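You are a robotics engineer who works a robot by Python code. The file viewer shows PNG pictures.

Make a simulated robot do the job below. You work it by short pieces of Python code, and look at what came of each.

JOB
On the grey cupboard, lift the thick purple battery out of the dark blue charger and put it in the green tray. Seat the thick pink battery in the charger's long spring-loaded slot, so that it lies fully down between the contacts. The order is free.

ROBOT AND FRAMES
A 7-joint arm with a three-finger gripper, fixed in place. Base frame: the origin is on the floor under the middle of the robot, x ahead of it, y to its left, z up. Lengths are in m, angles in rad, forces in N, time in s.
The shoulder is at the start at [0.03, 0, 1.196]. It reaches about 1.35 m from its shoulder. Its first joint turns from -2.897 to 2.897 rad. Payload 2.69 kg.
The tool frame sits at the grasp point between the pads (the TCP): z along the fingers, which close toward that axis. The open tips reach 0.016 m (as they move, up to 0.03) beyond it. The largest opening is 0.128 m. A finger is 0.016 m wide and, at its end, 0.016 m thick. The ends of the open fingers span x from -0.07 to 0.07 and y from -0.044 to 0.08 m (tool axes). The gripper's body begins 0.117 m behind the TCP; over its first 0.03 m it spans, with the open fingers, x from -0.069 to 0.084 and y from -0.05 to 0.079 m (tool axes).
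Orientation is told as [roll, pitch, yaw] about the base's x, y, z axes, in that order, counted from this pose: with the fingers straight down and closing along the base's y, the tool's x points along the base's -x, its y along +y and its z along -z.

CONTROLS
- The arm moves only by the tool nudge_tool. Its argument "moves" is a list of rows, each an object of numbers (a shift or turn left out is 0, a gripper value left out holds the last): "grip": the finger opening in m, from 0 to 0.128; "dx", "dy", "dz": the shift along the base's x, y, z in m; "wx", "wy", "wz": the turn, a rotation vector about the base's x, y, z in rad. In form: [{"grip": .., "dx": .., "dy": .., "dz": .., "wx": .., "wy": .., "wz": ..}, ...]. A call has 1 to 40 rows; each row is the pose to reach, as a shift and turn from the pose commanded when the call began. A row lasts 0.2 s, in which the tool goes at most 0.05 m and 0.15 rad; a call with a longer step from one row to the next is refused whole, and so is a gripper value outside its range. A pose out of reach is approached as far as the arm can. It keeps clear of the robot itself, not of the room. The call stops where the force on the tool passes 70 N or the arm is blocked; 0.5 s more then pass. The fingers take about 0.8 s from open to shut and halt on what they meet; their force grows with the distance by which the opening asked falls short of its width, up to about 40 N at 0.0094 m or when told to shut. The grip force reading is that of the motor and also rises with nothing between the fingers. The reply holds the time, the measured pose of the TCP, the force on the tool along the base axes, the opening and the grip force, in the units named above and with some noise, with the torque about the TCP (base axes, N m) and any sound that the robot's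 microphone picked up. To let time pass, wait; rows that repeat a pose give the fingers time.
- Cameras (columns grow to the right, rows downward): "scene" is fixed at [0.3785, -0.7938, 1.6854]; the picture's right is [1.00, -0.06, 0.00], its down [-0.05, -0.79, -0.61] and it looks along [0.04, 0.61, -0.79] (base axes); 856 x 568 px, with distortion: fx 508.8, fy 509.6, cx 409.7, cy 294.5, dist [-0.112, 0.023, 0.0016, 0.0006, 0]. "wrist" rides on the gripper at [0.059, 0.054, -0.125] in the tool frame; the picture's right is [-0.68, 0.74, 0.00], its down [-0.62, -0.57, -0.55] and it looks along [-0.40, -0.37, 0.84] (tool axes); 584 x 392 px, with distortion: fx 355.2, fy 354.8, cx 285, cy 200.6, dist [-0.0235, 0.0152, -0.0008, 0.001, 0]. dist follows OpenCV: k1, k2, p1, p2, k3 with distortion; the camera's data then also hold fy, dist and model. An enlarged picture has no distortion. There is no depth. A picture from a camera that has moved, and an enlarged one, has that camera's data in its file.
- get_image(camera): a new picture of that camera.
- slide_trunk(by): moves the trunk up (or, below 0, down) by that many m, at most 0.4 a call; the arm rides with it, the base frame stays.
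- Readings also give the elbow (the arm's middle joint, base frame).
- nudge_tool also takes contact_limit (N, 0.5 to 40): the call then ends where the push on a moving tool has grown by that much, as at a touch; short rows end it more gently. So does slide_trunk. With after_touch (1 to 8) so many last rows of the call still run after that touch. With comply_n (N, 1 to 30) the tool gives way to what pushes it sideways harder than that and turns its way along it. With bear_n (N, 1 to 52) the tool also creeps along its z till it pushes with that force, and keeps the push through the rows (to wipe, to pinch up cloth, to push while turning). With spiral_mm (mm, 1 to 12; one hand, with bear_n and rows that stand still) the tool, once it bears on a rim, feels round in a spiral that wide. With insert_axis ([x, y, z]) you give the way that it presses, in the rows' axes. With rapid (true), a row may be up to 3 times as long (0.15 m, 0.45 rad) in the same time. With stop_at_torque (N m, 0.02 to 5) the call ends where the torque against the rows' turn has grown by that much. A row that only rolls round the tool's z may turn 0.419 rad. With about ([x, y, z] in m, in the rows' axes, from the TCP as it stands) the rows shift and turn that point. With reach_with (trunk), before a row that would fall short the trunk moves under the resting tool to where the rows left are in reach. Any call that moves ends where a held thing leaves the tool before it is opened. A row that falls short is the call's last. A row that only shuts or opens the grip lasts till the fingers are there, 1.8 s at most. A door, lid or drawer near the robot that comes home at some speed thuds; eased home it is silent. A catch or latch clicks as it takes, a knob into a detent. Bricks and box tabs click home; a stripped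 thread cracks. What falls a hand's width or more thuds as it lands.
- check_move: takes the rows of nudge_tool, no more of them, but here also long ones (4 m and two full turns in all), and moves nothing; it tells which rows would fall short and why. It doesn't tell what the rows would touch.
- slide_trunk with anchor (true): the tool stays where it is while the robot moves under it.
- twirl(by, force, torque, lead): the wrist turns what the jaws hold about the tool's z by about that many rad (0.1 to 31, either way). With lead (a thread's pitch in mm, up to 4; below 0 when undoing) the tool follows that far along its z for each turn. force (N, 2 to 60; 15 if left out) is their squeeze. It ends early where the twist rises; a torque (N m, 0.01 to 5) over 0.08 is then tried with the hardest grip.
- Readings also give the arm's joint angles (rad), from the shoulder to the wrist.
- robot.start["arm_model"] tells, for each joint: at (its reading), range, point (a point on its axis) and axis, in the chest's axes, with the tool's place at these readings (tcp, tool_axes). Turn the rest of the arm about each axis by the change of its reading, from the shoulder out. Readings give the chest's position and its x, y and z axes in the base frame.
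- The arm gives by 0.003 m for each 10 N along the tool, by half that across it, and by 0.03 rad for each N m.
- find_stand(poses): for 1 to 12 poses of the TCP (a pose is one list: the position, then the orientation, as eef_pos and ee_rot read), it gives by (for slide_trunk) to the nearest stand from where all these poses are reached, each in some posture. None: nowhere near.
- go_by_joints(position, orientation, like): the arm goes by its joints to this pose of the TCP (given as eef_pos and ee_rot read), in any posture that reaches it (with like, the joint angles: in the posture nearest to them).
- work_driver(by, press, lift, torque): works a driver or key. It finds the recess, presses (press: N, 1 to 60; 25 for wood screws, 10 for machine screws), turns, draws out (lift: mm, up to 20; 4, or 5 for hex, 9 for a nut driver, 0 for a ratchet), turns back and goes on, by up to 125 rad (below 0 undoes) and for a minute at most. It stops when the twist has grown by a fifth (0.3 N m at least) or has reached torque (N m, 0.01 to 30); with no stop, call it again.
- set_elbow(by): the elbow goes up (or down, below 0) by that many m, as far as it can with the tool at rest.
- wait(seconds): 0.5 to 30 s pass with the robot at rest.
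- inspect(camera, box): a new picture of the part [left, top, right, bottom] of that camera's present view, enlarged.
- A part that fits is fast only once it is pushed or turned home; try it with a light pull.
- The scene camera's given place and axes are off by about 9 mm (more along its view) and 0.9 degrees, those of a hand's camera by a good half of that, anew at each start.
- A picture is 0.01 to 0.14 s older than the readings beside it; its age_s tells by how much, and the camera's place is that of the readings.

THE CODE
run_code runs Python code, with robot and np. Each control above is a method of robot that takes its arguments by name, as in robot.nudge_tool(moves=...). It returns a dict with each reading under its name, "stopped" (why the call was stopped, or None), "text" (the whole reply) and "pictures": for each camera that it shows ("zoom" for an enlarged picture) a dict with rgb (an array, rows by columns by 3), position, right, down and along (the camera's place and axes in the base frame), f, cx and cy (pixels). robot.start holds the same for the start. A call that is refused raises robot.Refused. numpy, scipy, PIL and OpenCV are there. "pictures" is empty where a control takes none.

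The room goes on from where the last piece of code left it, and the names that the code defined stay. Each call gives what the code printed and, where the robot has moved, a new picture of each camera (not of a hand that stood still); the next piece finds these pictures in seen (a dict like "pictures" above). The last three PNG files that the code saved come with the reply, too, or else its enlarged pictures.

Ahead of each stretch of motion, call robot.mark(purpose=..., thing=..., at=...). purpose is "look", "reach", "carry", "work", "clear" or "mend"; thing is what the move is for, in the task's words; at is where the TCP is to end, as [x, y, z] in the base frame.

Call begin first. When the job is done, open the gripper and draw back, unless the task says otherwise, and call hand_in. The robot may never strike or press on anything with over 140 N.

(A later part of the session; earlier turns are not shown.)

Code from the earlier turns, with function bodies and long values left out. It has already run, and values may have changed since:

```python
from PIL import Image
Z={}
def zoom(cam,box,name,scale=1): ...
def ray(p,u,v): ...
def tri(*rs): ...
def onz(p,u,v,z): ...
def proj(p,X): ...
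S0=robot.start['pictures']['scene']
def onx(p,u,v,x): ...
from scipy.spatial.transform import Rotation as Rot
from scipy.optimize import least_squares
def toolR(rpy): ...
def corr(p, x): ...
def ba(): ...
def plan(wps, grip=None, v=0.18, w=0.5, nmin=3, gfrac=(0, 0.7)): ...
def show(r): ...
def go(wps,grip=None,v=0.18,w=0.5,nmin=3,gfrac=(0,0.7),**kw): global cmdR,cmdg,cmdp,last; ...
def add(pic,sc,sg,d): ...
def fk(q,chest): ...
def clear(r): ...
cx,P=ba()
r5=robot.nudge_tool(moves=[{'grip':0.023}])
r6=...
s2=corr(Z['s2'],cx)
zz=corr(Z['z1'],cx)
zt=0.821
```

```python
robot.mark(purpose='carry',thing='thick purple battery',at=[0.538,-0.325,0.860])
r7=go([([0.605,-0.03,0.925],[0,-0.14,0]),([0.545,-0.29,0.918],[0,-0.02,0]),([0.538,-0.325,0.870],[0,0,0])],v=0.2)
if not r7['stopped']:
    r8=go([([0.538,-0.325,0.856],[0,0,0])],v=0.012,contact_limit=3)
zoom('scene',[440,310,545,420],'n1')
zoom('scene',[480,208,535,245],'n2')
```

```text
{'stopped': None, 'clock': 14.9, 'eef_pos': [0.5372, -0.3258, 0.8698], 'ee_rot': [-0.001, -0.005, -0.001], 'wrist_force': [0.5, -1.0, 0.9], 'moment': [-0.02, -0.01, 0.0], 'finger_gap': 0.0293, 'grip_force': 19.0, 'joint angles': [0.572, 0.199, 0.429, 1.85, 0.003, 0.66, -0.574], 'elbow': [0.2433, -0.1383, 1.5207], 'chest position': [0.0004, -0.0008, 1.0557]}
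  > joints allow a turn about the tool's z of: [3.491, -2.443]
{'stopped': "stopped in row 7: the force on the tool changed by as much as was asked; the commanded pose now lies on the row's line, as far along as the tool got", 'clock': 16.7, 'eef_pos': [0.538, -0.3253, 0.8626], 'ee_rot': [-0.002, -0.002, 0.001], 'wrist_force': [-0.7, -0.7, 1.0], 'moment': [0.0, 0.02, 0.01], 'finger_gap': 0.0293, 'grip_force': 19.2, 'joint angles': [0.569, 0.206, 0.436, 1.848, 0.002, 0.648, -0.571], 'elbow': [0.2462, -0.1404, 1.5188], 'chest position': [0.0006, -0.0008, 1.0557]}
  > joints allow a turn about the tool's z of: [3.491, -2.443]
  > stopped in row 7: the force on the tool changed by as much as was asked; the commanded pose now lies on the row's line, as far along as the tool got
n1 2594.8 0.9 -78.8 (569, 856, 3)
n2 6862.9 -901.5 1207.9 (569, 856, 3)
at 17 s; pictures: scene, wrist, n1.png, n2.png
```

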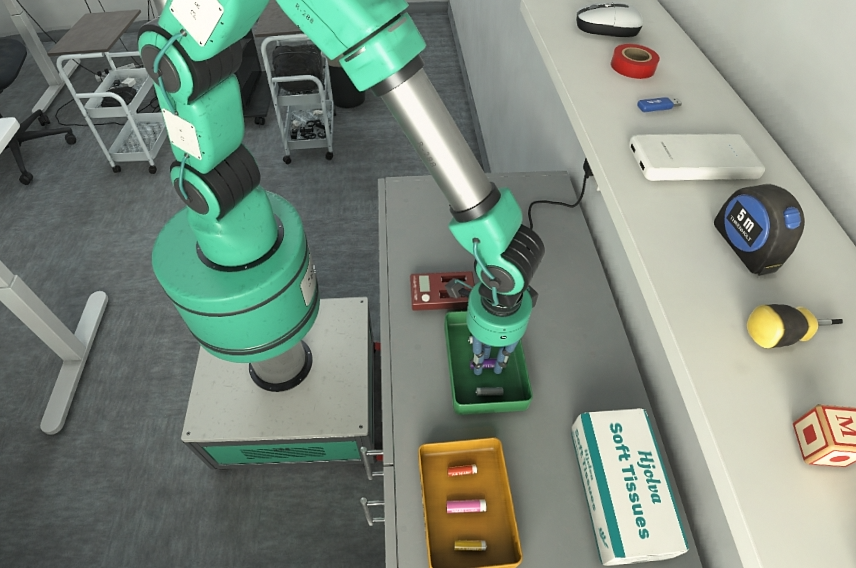

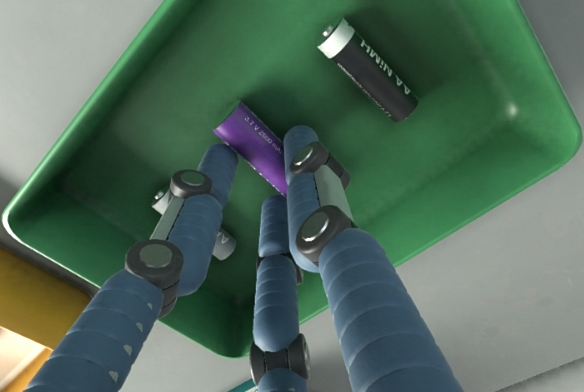

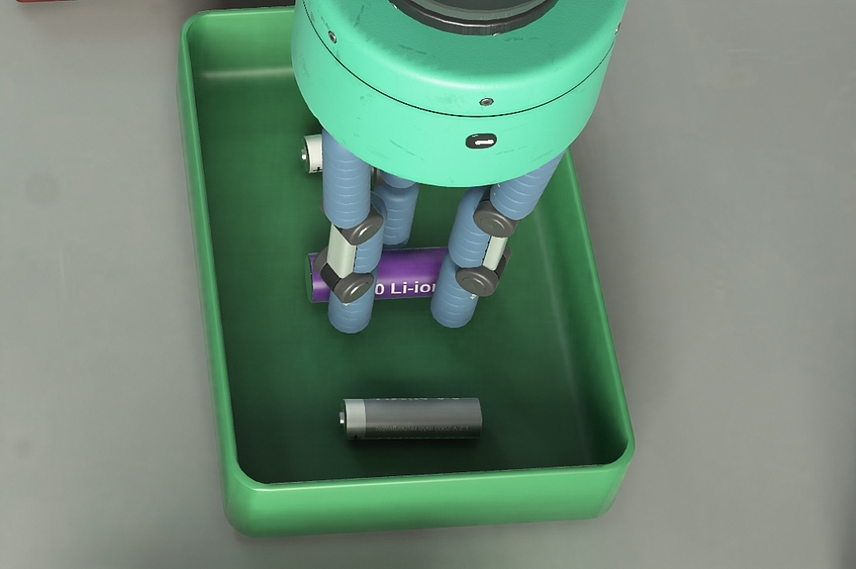

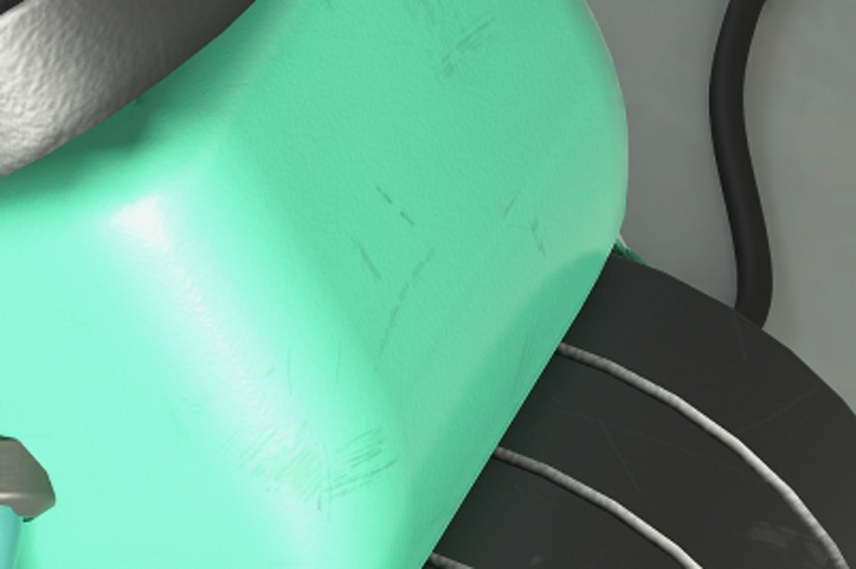

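```python
zoom('wrist',[170,60,370,230],'n3')
robot.mark(purpose='clear',thing='thick purple battery',at=[0.538,-0.325,0.89])
r=robot.nudge_tool(moves=[{'grip':0.048}]);show(r)
robot.mark(purpose='reach',thing='thick pink battery',at=[0.473,-0.587,0.863])
r9=go([([0.538,-0.3255,0.885],[0,0,0]),([0.528,-0.37,0.918],[0,0,0]),([0.48,-0.55,0.912],[0,0,-0.01]),([0.474,-0.587,0.885],[0,0,-0.016])],v=0.2)
zoom('scene',[420,450,530,560],'o1')
zoom('wrist',[170,40,370,210],'o2',2)
zoom('scene',[480,208,535,245],'o3')
```

```text
n3 813.0 326.8 323.7 (391, 584, 3)
{'stopped': None, 'clock': 17.5, 'eef_pos': [0.538, -0.3253, 0.8621], 'ee_rot': [-0.002, -0.002, 0.001], 'wrist_force': [-0.3, -1.1, 0.7], 'moment': [0.02, -0.01, 0.02], 'finger_gap': 0.048, 'grip_force': 0.0, 'joint angles': [0.569, 0.208, 0.436, 1.848, 0.002, 0.648, -0.571], 'elbow': [0.2462, -0.1404, 1.5188], 'chest position': [0.0006, -0.0008, 1.0557]}
  > mean force: [-0.19, 0.15, 0.5]
  > joints allow a turn about the tool's z of: [3.491, -2.443]
{'stopped': None, 'clock': 20.2, 'eef_pos': [0.4725, -0.5861, 0.8834], 'ee_rot': [0.003, -0.002, -0.013], 'wrist_force': [-0.1, 0.1, 0.6], 'moment': [0.0, 0.06, 0.02], 'finger_gap': 0.048, 'grip_force': 0.1, 'joint angles': [0.925, 0.407, 0.356, 1.557, 0.002, 0.824, -0.911], 'elbow': [0.2295, -0.2666, 1.4784], 'chest position': [0.0004, -0.0007, 1.0557]}
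  > joints allow a turn about the tool's z of: [3.84, -2.094]
o1 2460.9 101.9 -757.9 (569, 856, 3)
o2 813.0 326.8 369.7 (391, 584, 3)
o3 6862.9 -901.5 1207.9 (569, 856, 3)
at 20 s; pictures: scene, wrist, o1.png, o2.png, o3.png
```

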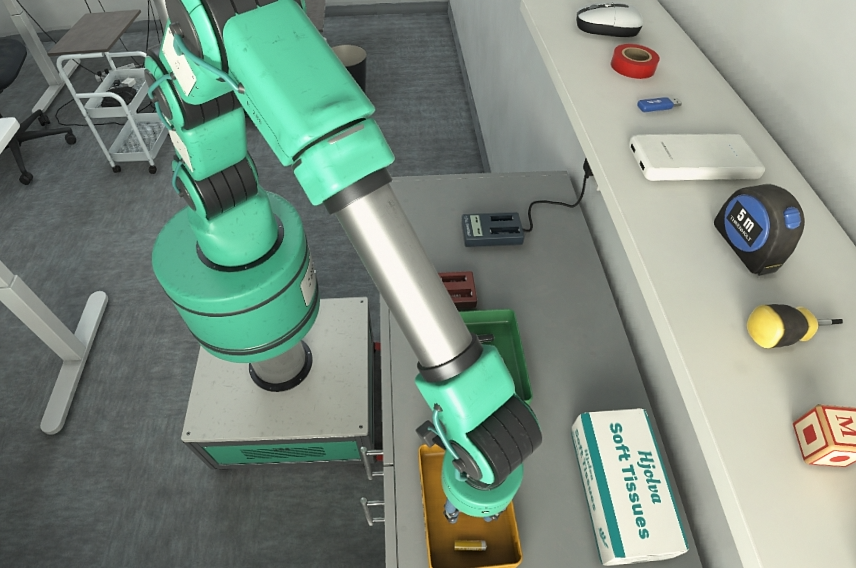

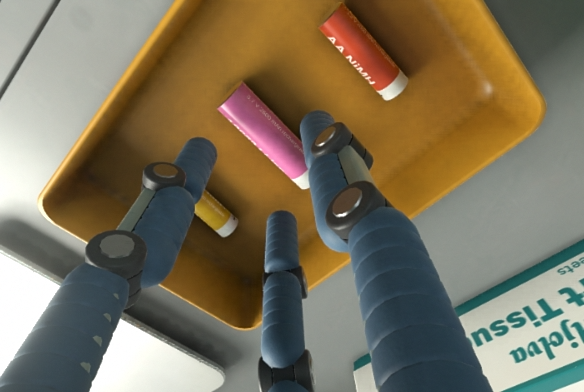

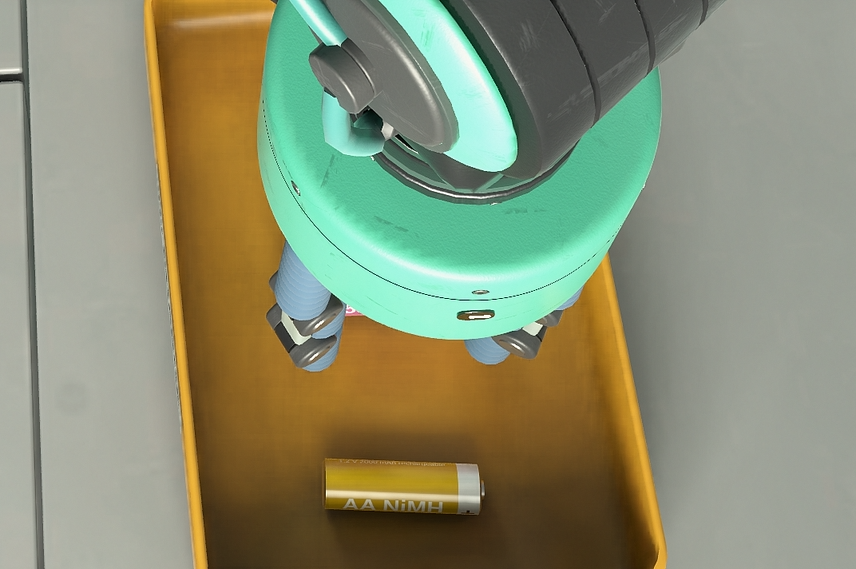

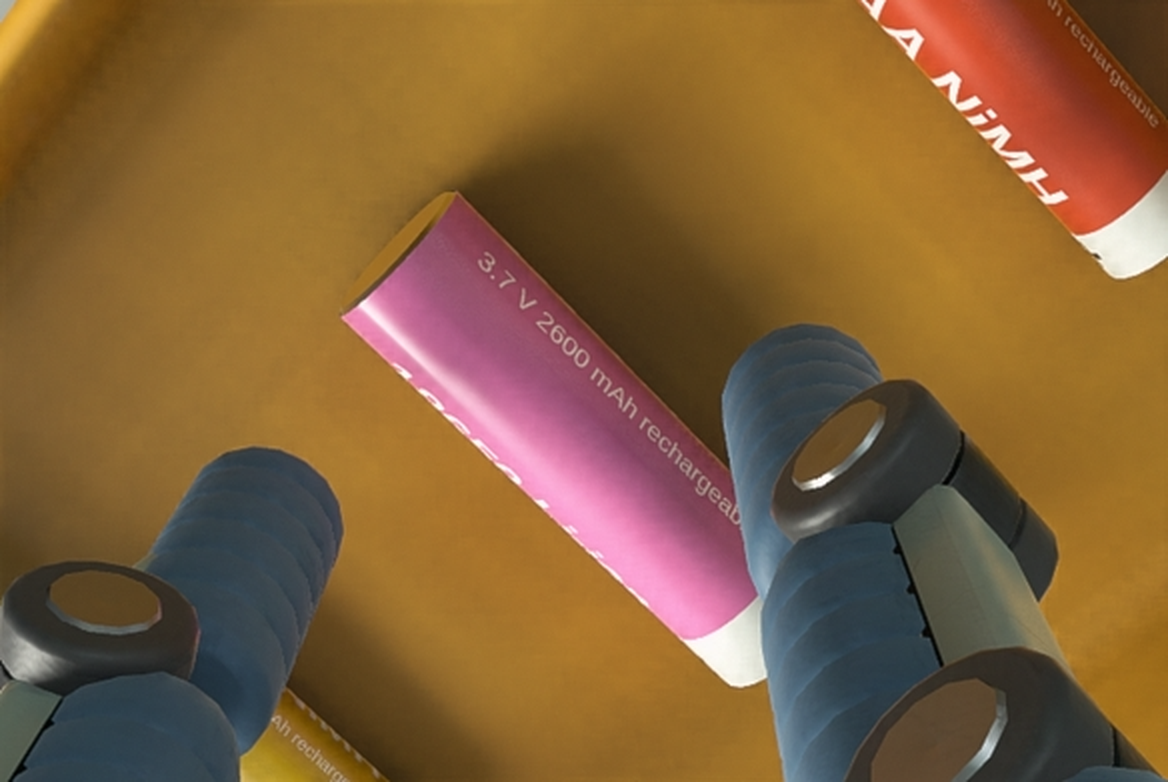

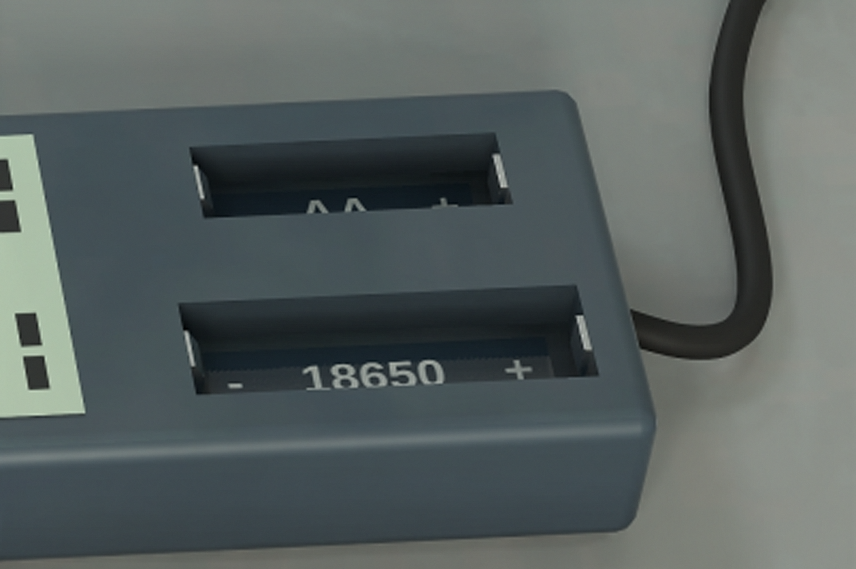

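```python
def fitcyl(pic,sc,sil,end,x0,z=None,R=0.0092,pitch=0):
    p=corr(Z[pic],cx)
    def axis(v): return np.array([np.cos(v[3])*np.cos(pitch),np.sin(v[3])*np.cos(pitch),-np.sin(pitch)])
    def res(v):
        a=axis(v);c=v[:3];out=[]
        for uv in sil:
            o,d=ray(p,*((np.array(uv)+.5)/sc-.5));n=np.cross(d,a);n/=np.linalg.norm(n);out.append(abs((c-o)@n)-R)
        for uv in end:
            o,d=ray(p,*((np.array(uv)+.5)/sc-.5))
            t=np.linalg.lstsq(np.c_[d,-a],c-o,rcond=None)[0];out.append(t[1])
        if z is not None: out.append(v[2]-z)
        return np.array(out)*1000
    o=least_squares(res,x0,x_scale=0.01);return o.x,np.round(o.fun,2)
print('purple seated',fitcyl('j2',2,[(456,39),(327,177),(705,520),(730,315)],[(456,39),(327,177)],[0.592,0.01,0.852,0]))
print('purple seated',fitcyl('h2',2,[(486,77),(402,167),(646,389),(705,297)],[(486,77),(402,167)],[0.592,0.01,0.852,0]))
for z in (None,0.852,0.854):
    print('purple held',fitcyl('l2',2,[(449,51),(648,253),(322,186),(660,492)],[(449,51),(322,186)],[0.592,0.01,0.852,0],z),r5['eef_pos'])
for z in (None,0.8357,0.8377):
    print('pink',fitcyl('o2',2,[(458,193),(729,470),(342,318),(681,639)],[(458,193),(342,318)],[0.44,-0.58,0.835,0],z))
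```

```text
purple seated (array([0.593 , 0.0075, 0.8465, 0.0049]), array([ 0.08,  0.08, -0.08, -0.08,  0.07, -0.07]))
purple seated (array([0.5934, 0.0095, 0.8496, 0.0057]), array([ 0.02,  0.08, -0.09, -0.02,  0.18, -0.18]))
purple held (array([0.5936, 0.0052, 0.8431, 0.0021]), array([ 0.12, -0.13,  0.11, -0.11,  0.09, -0.09])) [0.6242, 0.0046, 0.8789]
purple held (array([0.5923, 0.0082, 0.8519, 0.008 ]), array([-0.28, -0.67, -0.52, -0.47,  0.13, -0.13, -0.11])) [0.6242, 0.0046, 0.8789]
purple held (array([0.592 , 0.0089, 0.8539, 0.0094]), array([-0.37, -0.79, -0.66, -0.55,  0.14, -0.14, -0.14])) [0.6242, 0.0046, 0.8789]
pink (array([ 0.4385, -0.5821,  0.8312, -0.0122]), array([-0.03,  0.03, -0.02,  0.02,  0.03, -0.03]))
pink (array([ 0.438 , -0.5808,  0.8357, -0.0112]), array([-0.24, -0.22, -0.28, -0.19,  0.03, -0.03, -0.05]))
pink (array([ 0.4378, -0.5802,  0.8376, -0.0108]), array([-0.33, -0.33, -0.39, -0.28,  0.04, -0.04, -0.07]))
at 20 s; pictures: none, as the robot has not moved
```

```python
robot.mark(purpose='reach',thing='thick pink battery',at=[0.469,-0.5852,0.8625])
r10=go([([0.4695,-0.5856,0.872],[0,0,-0.014]),([0.469,-0.5856,0.8632],[0,0,-0.014])],v=0.04)
if abs(r10['eef_pos'][2]-0.8626)<0.0009 and not r10['stopped']:
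    r11=robot.nudge_tool(moves=[{'grip':0.022}]);show(r11)
zoom('wrist',[170,90,370,260],'p2',2)
```

```text
{'stopped': None, 'clock': 21.2, 'eef_pos': [0.4698, -0.5864, 0.8631], 'ee_rot': [0.002, -0.002, -0.013], 'wrist_force': [1.1, 0.2, -0.4], 'moment': [-0.01, 0.04, -0.01], 'finger_gap': 0.048, 'grip_force': 0.0, 'joint angles': [0.929, 0.419, 0.374, 1.564, 0.0, 0.787, -0.913], 'elbow': [0.2327, -0.2719, 1.4683], 'chest position': [0.0006, -0.001, 1.0557]}
  > joints allow a turn about the tool's z of: [3.84, -2.094]
{'stopped': None, 'clock': 22.0, 'eef_pos': [0.4699, -0.5864, 0.863], 'ee_rot': [0.002, -0.002, -0.013], 'wrist_force': [-0.3, 0.6, -0.1], 'moment': [-0.02, -0.01, 0.0], 'finger_gap': 0.0292, 'grip_force': 24.5, 'joint angles': [0.929, 0.419, 0.374, 1.564, 0.0, 0.785, -0.913], 'elbow': [0.2327, -0.2719, 1.4683], 'chest position': [0.0006, -0.0009, 1.0557]}
  > mean force: [0.1, -0.11, -0.04]
  > joints allow a turn about the tool's z of: [3.84, -2.094]
p2 813.4 326.7 254.5 (391, 584, 3)
at 22 s; pictures: scene, wrist, p2.png
```

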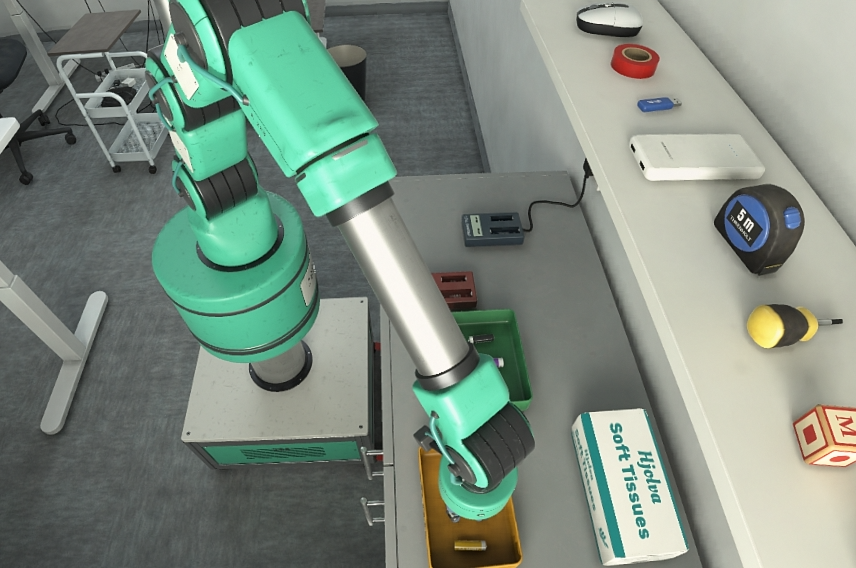

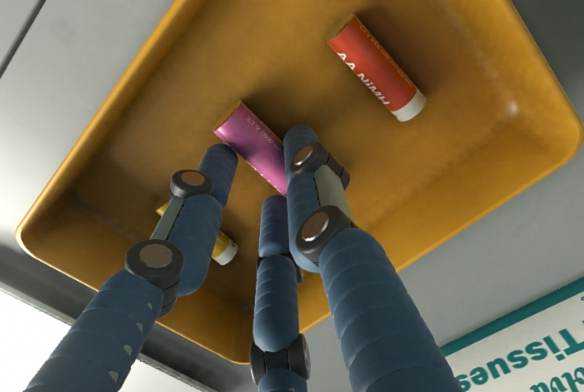

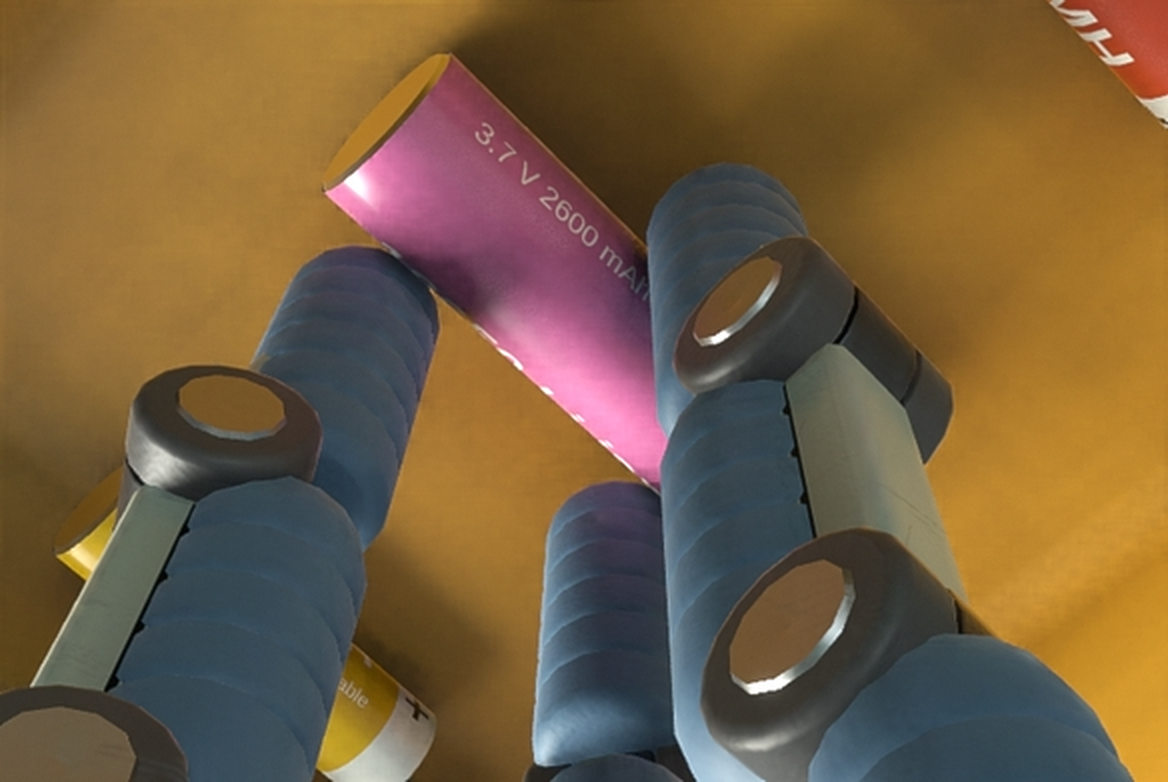

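```python
robot.mark(purpose='carry',thing='thick pink battery',at=[0.620,0.005,0.895])
r12=go([([0.469,-0.5856,0.89],[0,0,-0.014]),([0.48,-0.53,0.925],[0,-0.02,-0.012]),([0.605,-0.06,0.922],[0,-0.15,0.002]),([0.620,0.005,0.8965],[0,-0.15,0.004])],v=0.21)
print(clear(r12))
zoom('scene',[470,195,545,250],'q1')
zoom('wrist',[170,60,370,230],'q2',2)
zoom('wrist',[195,80,285,140],'q3',2)
```

```text
{'stopped': None, 'clock': 26.7, 'eef_pos': [0.6197, 0.0058, 0.8975], 'ee_rot': [0.002, -0.146, 0.004], 'wrist_force': [-0.2, -1.2, -0.7], 'moment': [0.02, -0.02, 0.0], 'finger_gap': 0.0292, 'grip_force': 23.6, 'joint angles': [-0.009, 0.065, 0.478, 1.934, 0.003, 0.518, 0.003], 'elbow': [0.231, 0.0033, 1.5464], 'chest position': [-0.0002, -0.0006, 1.0588]}
  > joints allow a turn about the tool's z of: [2.967, -2.967]
(np.float64(0.09834700912614577), np.float64(51.91986259774735), array([0.5777, 0.0043, 1.174 ]))
q1 5150.1 -571.1 1019.0 (569, 856, 3)
q2 813.0 326.8 323.7 (391, 584, 3)
q3 2295.6 583.9 783.2 (391, 584, 3)
at 27 s; pictures: scene, wrist, q1.png, q2.png, q3.png
```

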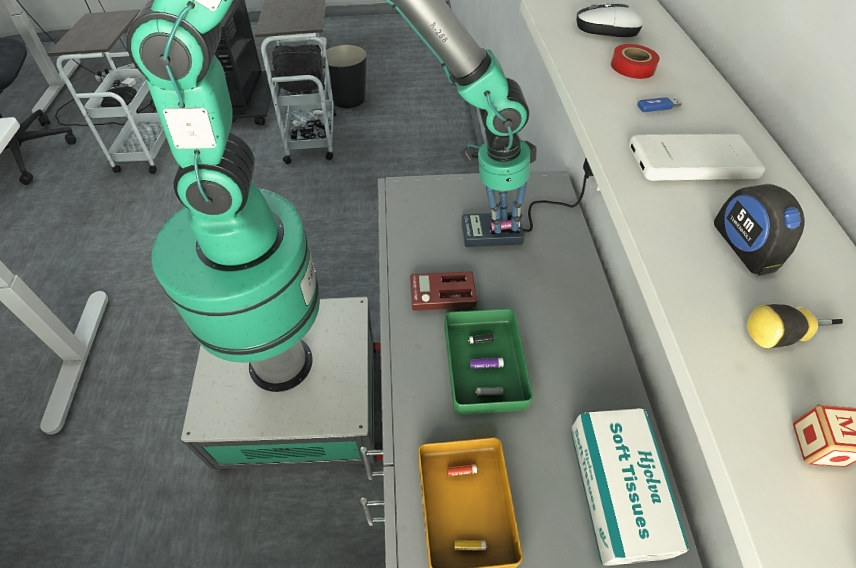

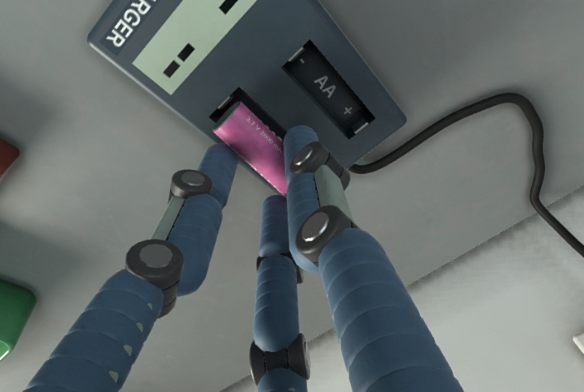

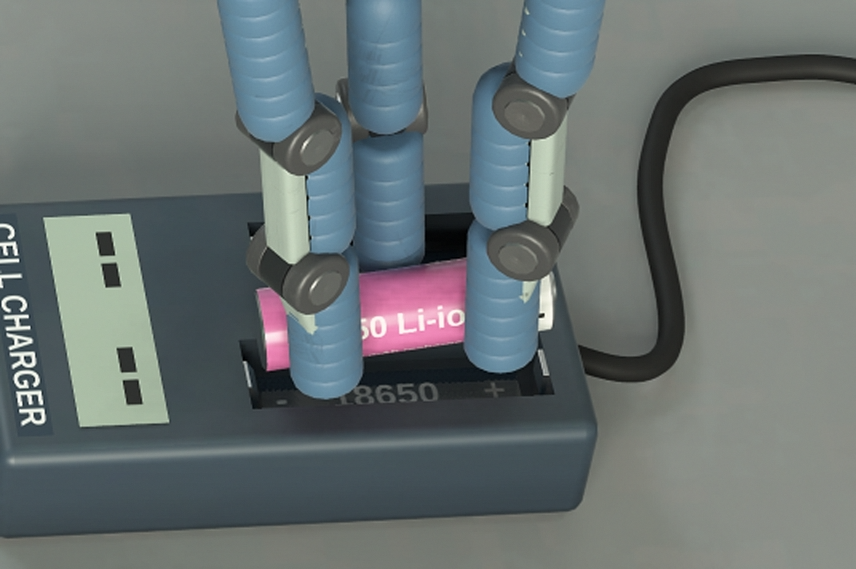

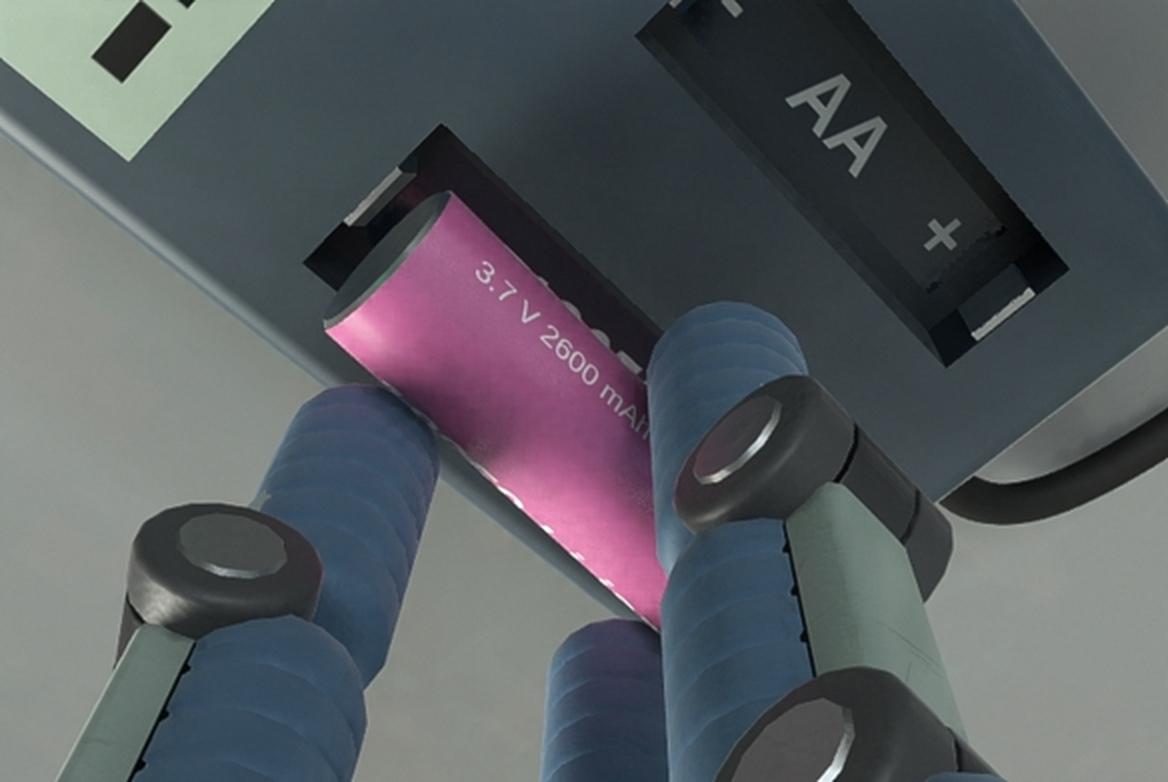

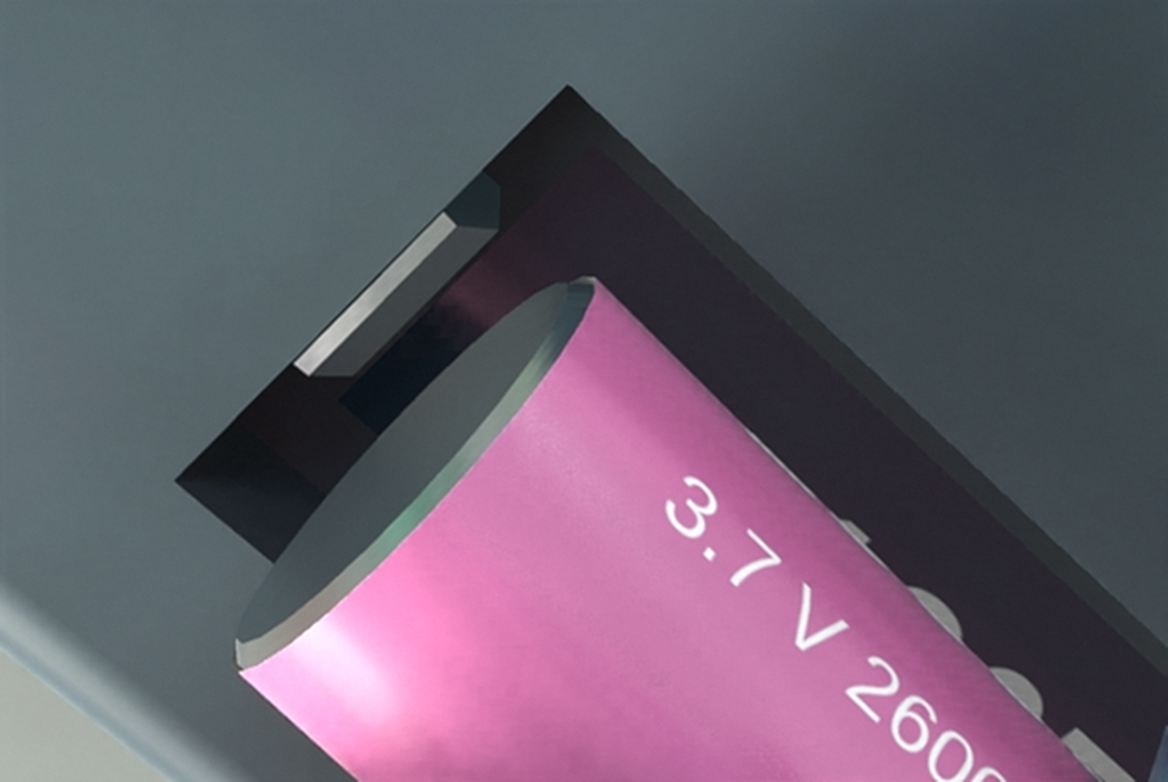

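```python
def pz(pic,sc,uv,z): return onz(corr(Z[pic],cx),*((np.array(uv)+.5)/sc-.5),z)
for pic,a,b in (('l2',(452,17),(302,165)),('j2',(450,12),(301,160)),('q2',(442,123),(303,263)),('q3',(569,85),(175,481))):
    A,B=pz(pic,2,a,0.850),pz(pic,2,b,0.850);print(pic,A,B,(A+B)/2)
print('contact',pz('q3',2,(445,211),0.850),pz('q3',2,(458,225),0.850),pz('q3',2,(293,363),0.850),[pz('q3',2,(498,231),z) for z in (0.846,0.844)])
print('AA',pz('q2',2,(635,36),0.85),pz('q2',2,(946,368),0.85))
print('purple seated',fitcyl('j2',2,[(456,39),(327,177),(705,520),(730,315)],[(456,39),(327,177)],[0.592,0.01,0.852,0],0.8505,R=0.009))
print('purple held',fitcyl('l2',2,[(449,51),(648,253),(322,186),(660,492)],[(449,51),(322,186)],[0.592,0.01,0.852,0],0.8505,R=0.009))
zm=0.8975-0.0311*np.sin(0.146)-0.0288*np.cos(0.146)
print('pink',fitcyl('q2',2,[(452,193),(649,394),(326,328),(660,631)],[(452,193),(326,328)],[0.592,0.01,0.862,0],zm,R=0.009,pitch=-0.146))
```

```text
l2 [0.5903 0.0195 0.85  ] [ 0.5903 -0.0018  0.85  ] [0.5903 0.0088 0.85  ]
j2 [0.59   0.0196 0.85  ] [ 0.5901 -0.0017  0.85  ] [0.59  0.009 0.85 ]
q2 [0.5915 0.021  0.85  ] [ 0.5917 -0.0002  0.85  ] [0.5916 0.0104 0.85  ]
q3 [0.5915 0.021  0.85  ] [ 0.5917 -0.0003  0.85  ] [0.5916 0.0103 0.85  ]
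contact [0.5916 0.0145 0.85  ] [0.5923 0.0144 0.85  ] [0.5916 0.0063 0.85  ] [array([0.5946, 0.014 , 0.846 ]), array([0.5951, 0.0134, 0.844 ])]
AA [0.5987 0.0408 0.85  ] [0.6515 0.0412 0.85  ]
purple seated (array([0.5924, 0.0089, 0.8505, 0.0051]), array([ 0.04,  0.04, -0.11, -0.11,  0.07, -0.07, -0.01]))
purple held (array([0.5925, 0.0078, 0.8505, 0.0047]), array([-0.06, -0.36, -0.17, -0.27,  0.1 , -0.1 , -0.05]))
pink (array([0.5933, 0.0114, 0.8644, 0.008 ]), array([-0.08, -0.46, -0.25, -0.31,  0.06, -0.07, -0.06]))
at 27 s; pictures: none, as the robot has not moved
```

```python
def mp(x,z,pit,y=0.0048):
    p=np.array([x,y,z])+Rot.from_euler('y',pit).apply([0.0311,0,0.0288]);return (p,[0,pit,0.004])
robot.mark(purpose='work',thing='thick pink battery',at=[0.6245,0.005,0.879])
r13=go([mp(0.5945,0.857,-0.15),mp(0.5938,0.852,-0.14)],v=0.012,w=0.15,contact_limit=15)
zoom('scene',[470,195,545,250],'t1')
zoom('wrist',[195,80,285,140],'t3',2)
```

```text
{'stopped': None, 'clock': 28.4, 'eef_pos': [0.621, 0.0054, 0.8839], 'ee_rot': [0.002, -0.136, 0.005], 'wrist_force': [-0.8, -0.1, -0.4], 'moment': [0.0, 0.01, -0.01], 'finger_gap': 0.0292, 'grip_force': 24.0, 'joint angles': [-0.007, 0.084, 0.487, 1.925, 0.005, 0.508, 0.0], 'elbow': [0.2394, 0.0009, 1.5392], 'chest position': [0.0001, -0.0006, 1.0587]}
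  > joints allow a turn about the tool's z of: [2.967, -2.967]
t1 5150.1 -571.1 1019.0 (569, 856, 3)
t3 2295.6 583.9 783.2 (391, 584, 3)
at 28 s; pictures: scene, wrist, t1.png, t3.png
```

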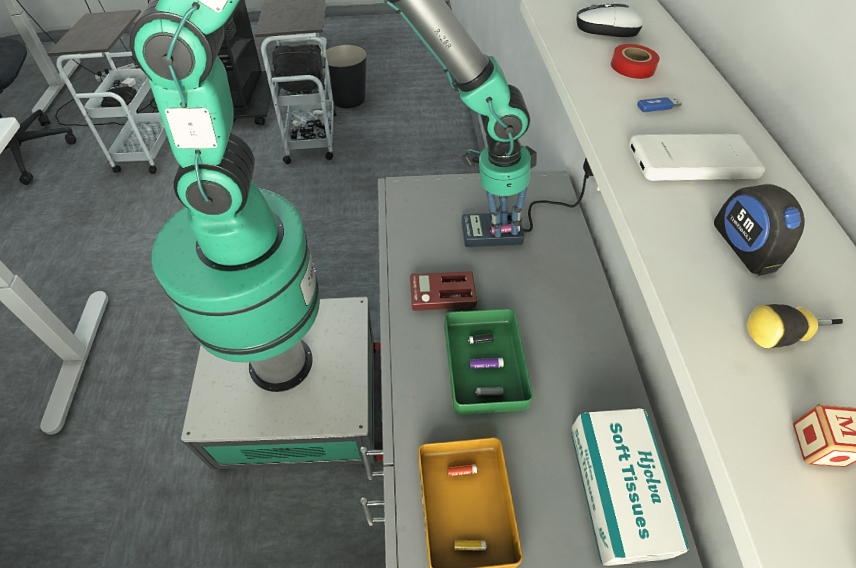

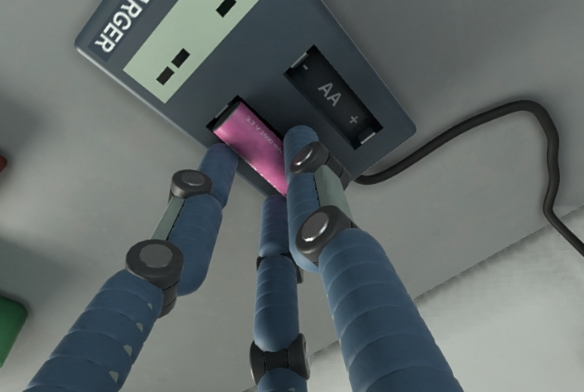

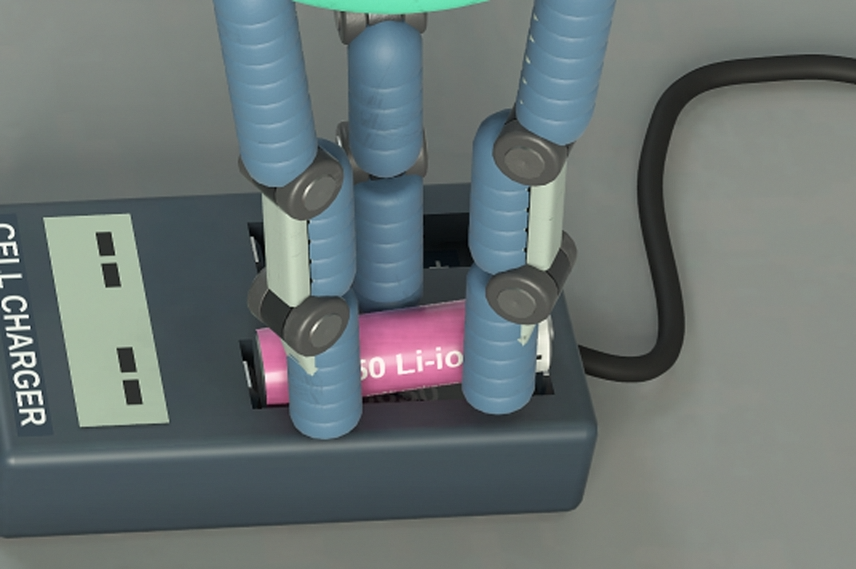

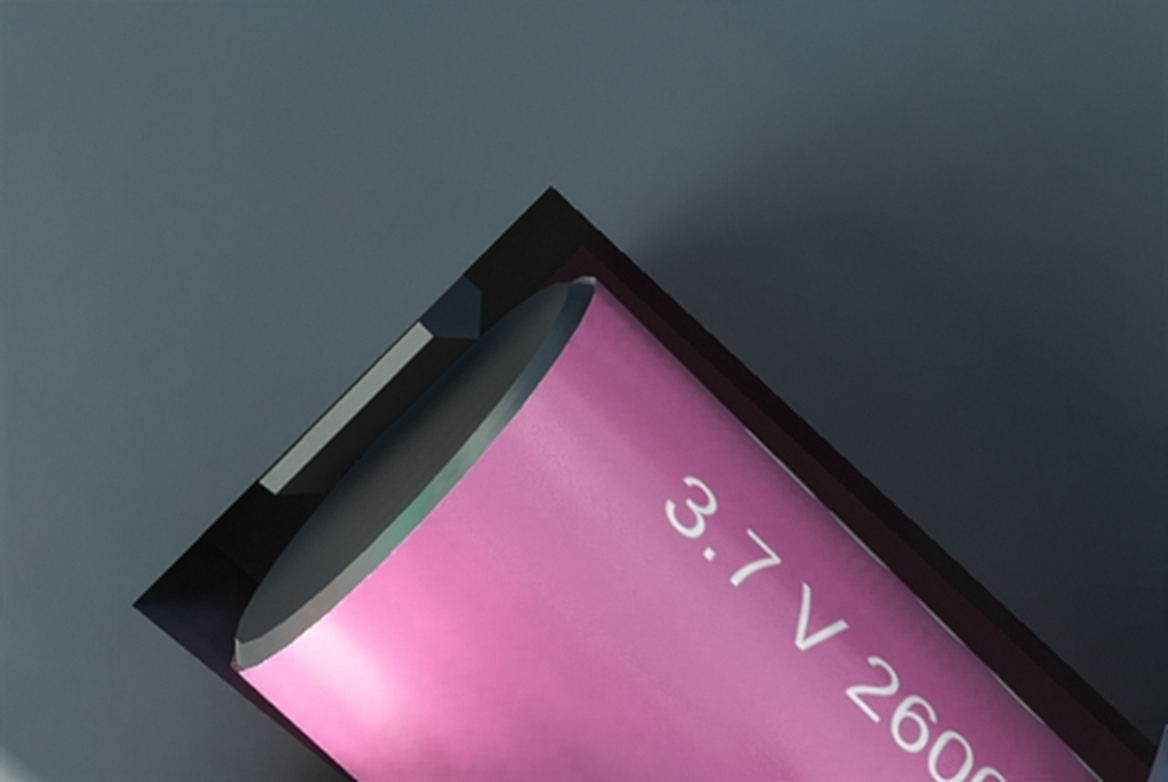

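```python
r14=go([mp(0.5926,0.8518,-0.125),mp(0.5924,0.8514,-0.07)],v=0.004,w=0.1,contact_limit=20)
zoom('scene',[480,208,535,245],'u1')
zoom('wrist',[195,80,285,140],'u3',2)
```

```text
{'stopped': None, 'clock': 30.2, 'eef_pos': [0.6213, 0.0051, 0.8861], 'ee_rot': [0.003, -0.077, -0.001], 'wrist_force': [0.3, -0.3, 7.5], 'moment': [0.07, -0.32, -0.03], 'finger_gap': 0.0292, 'grip_force': 23.6, 'joint angles': [-0.009, 0.115, 0.471, 1.892, 0.003, 0.586, 0.003], 'elbow': [0.2536, 0.002, 1.5353], 'chest position': [-0.0005, -0.0006, 1.0588]}
  > joints allow a turn about the tool's z of: [2.967, -2.967]
u1 6862.9 -901.5 1207.9 (569, 856, 3)
u3 2295.6 583.9 783.2 (391, 584, 3)
at 30 s; pictures: scene, wrist, u1.png, u3.png
```

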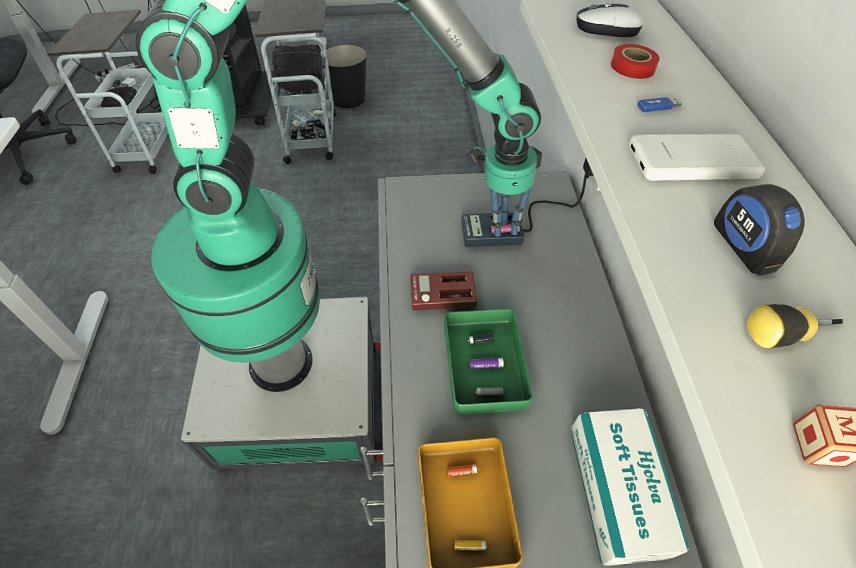

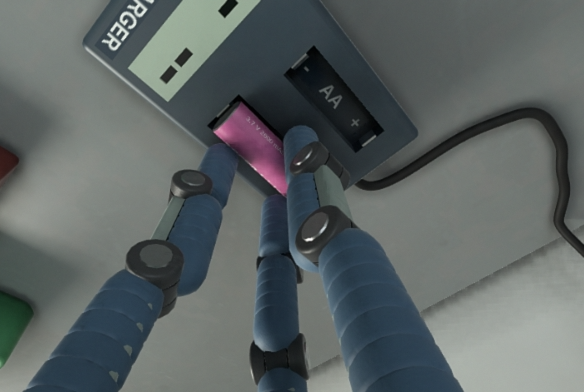

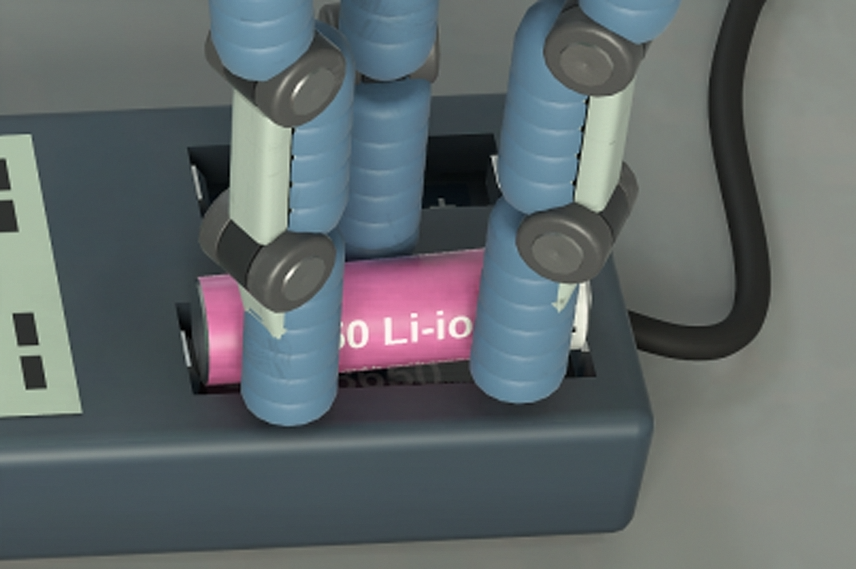

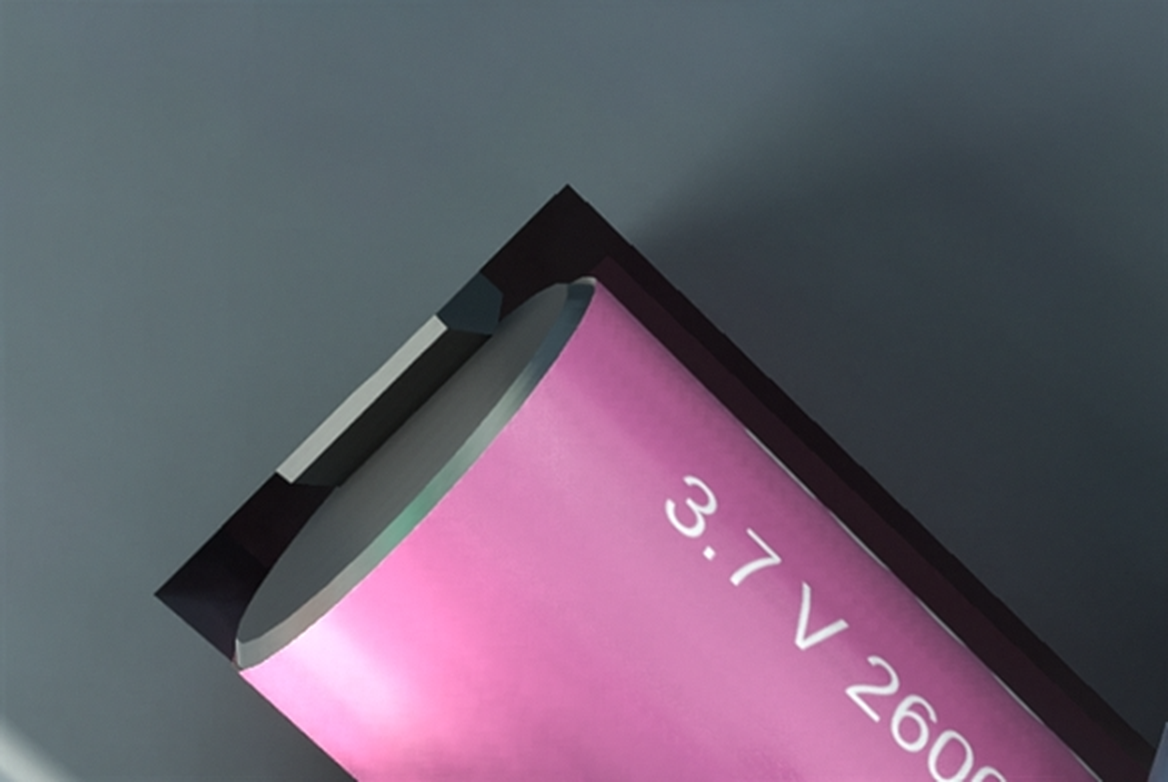

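```python
p=zoom('scene',[505,218,533,237],'v1')
im=Image.fromarray(Z['o3']['rgb']).crop((520,260,640,400)).resize((840,980),Image.BICUBIC);im.save('v2.png')
im=Image.fromarray(Z['u1']['rgb']).crop((520,260,640,400)).resize((840,980),Image.BICUBIC);im.save('v3.png')
zoom('wrist',[345,110,405,160],'v4',2)
print(pz('u3',2,(568,184),0.85),pz('u3',2,(154,595),0.85))
```

```text
v1 6862.9 -1058.0 1194.5 (569, 856, 3)
v4 2767.7 -410.6 707.9 (391, 584, 3)
[0.5898 0.0206 0.85  ] [ 0.5899 -0.0008  0.85  ]
at 30 s; pictures: v2.png, v3.png, v4.png
```

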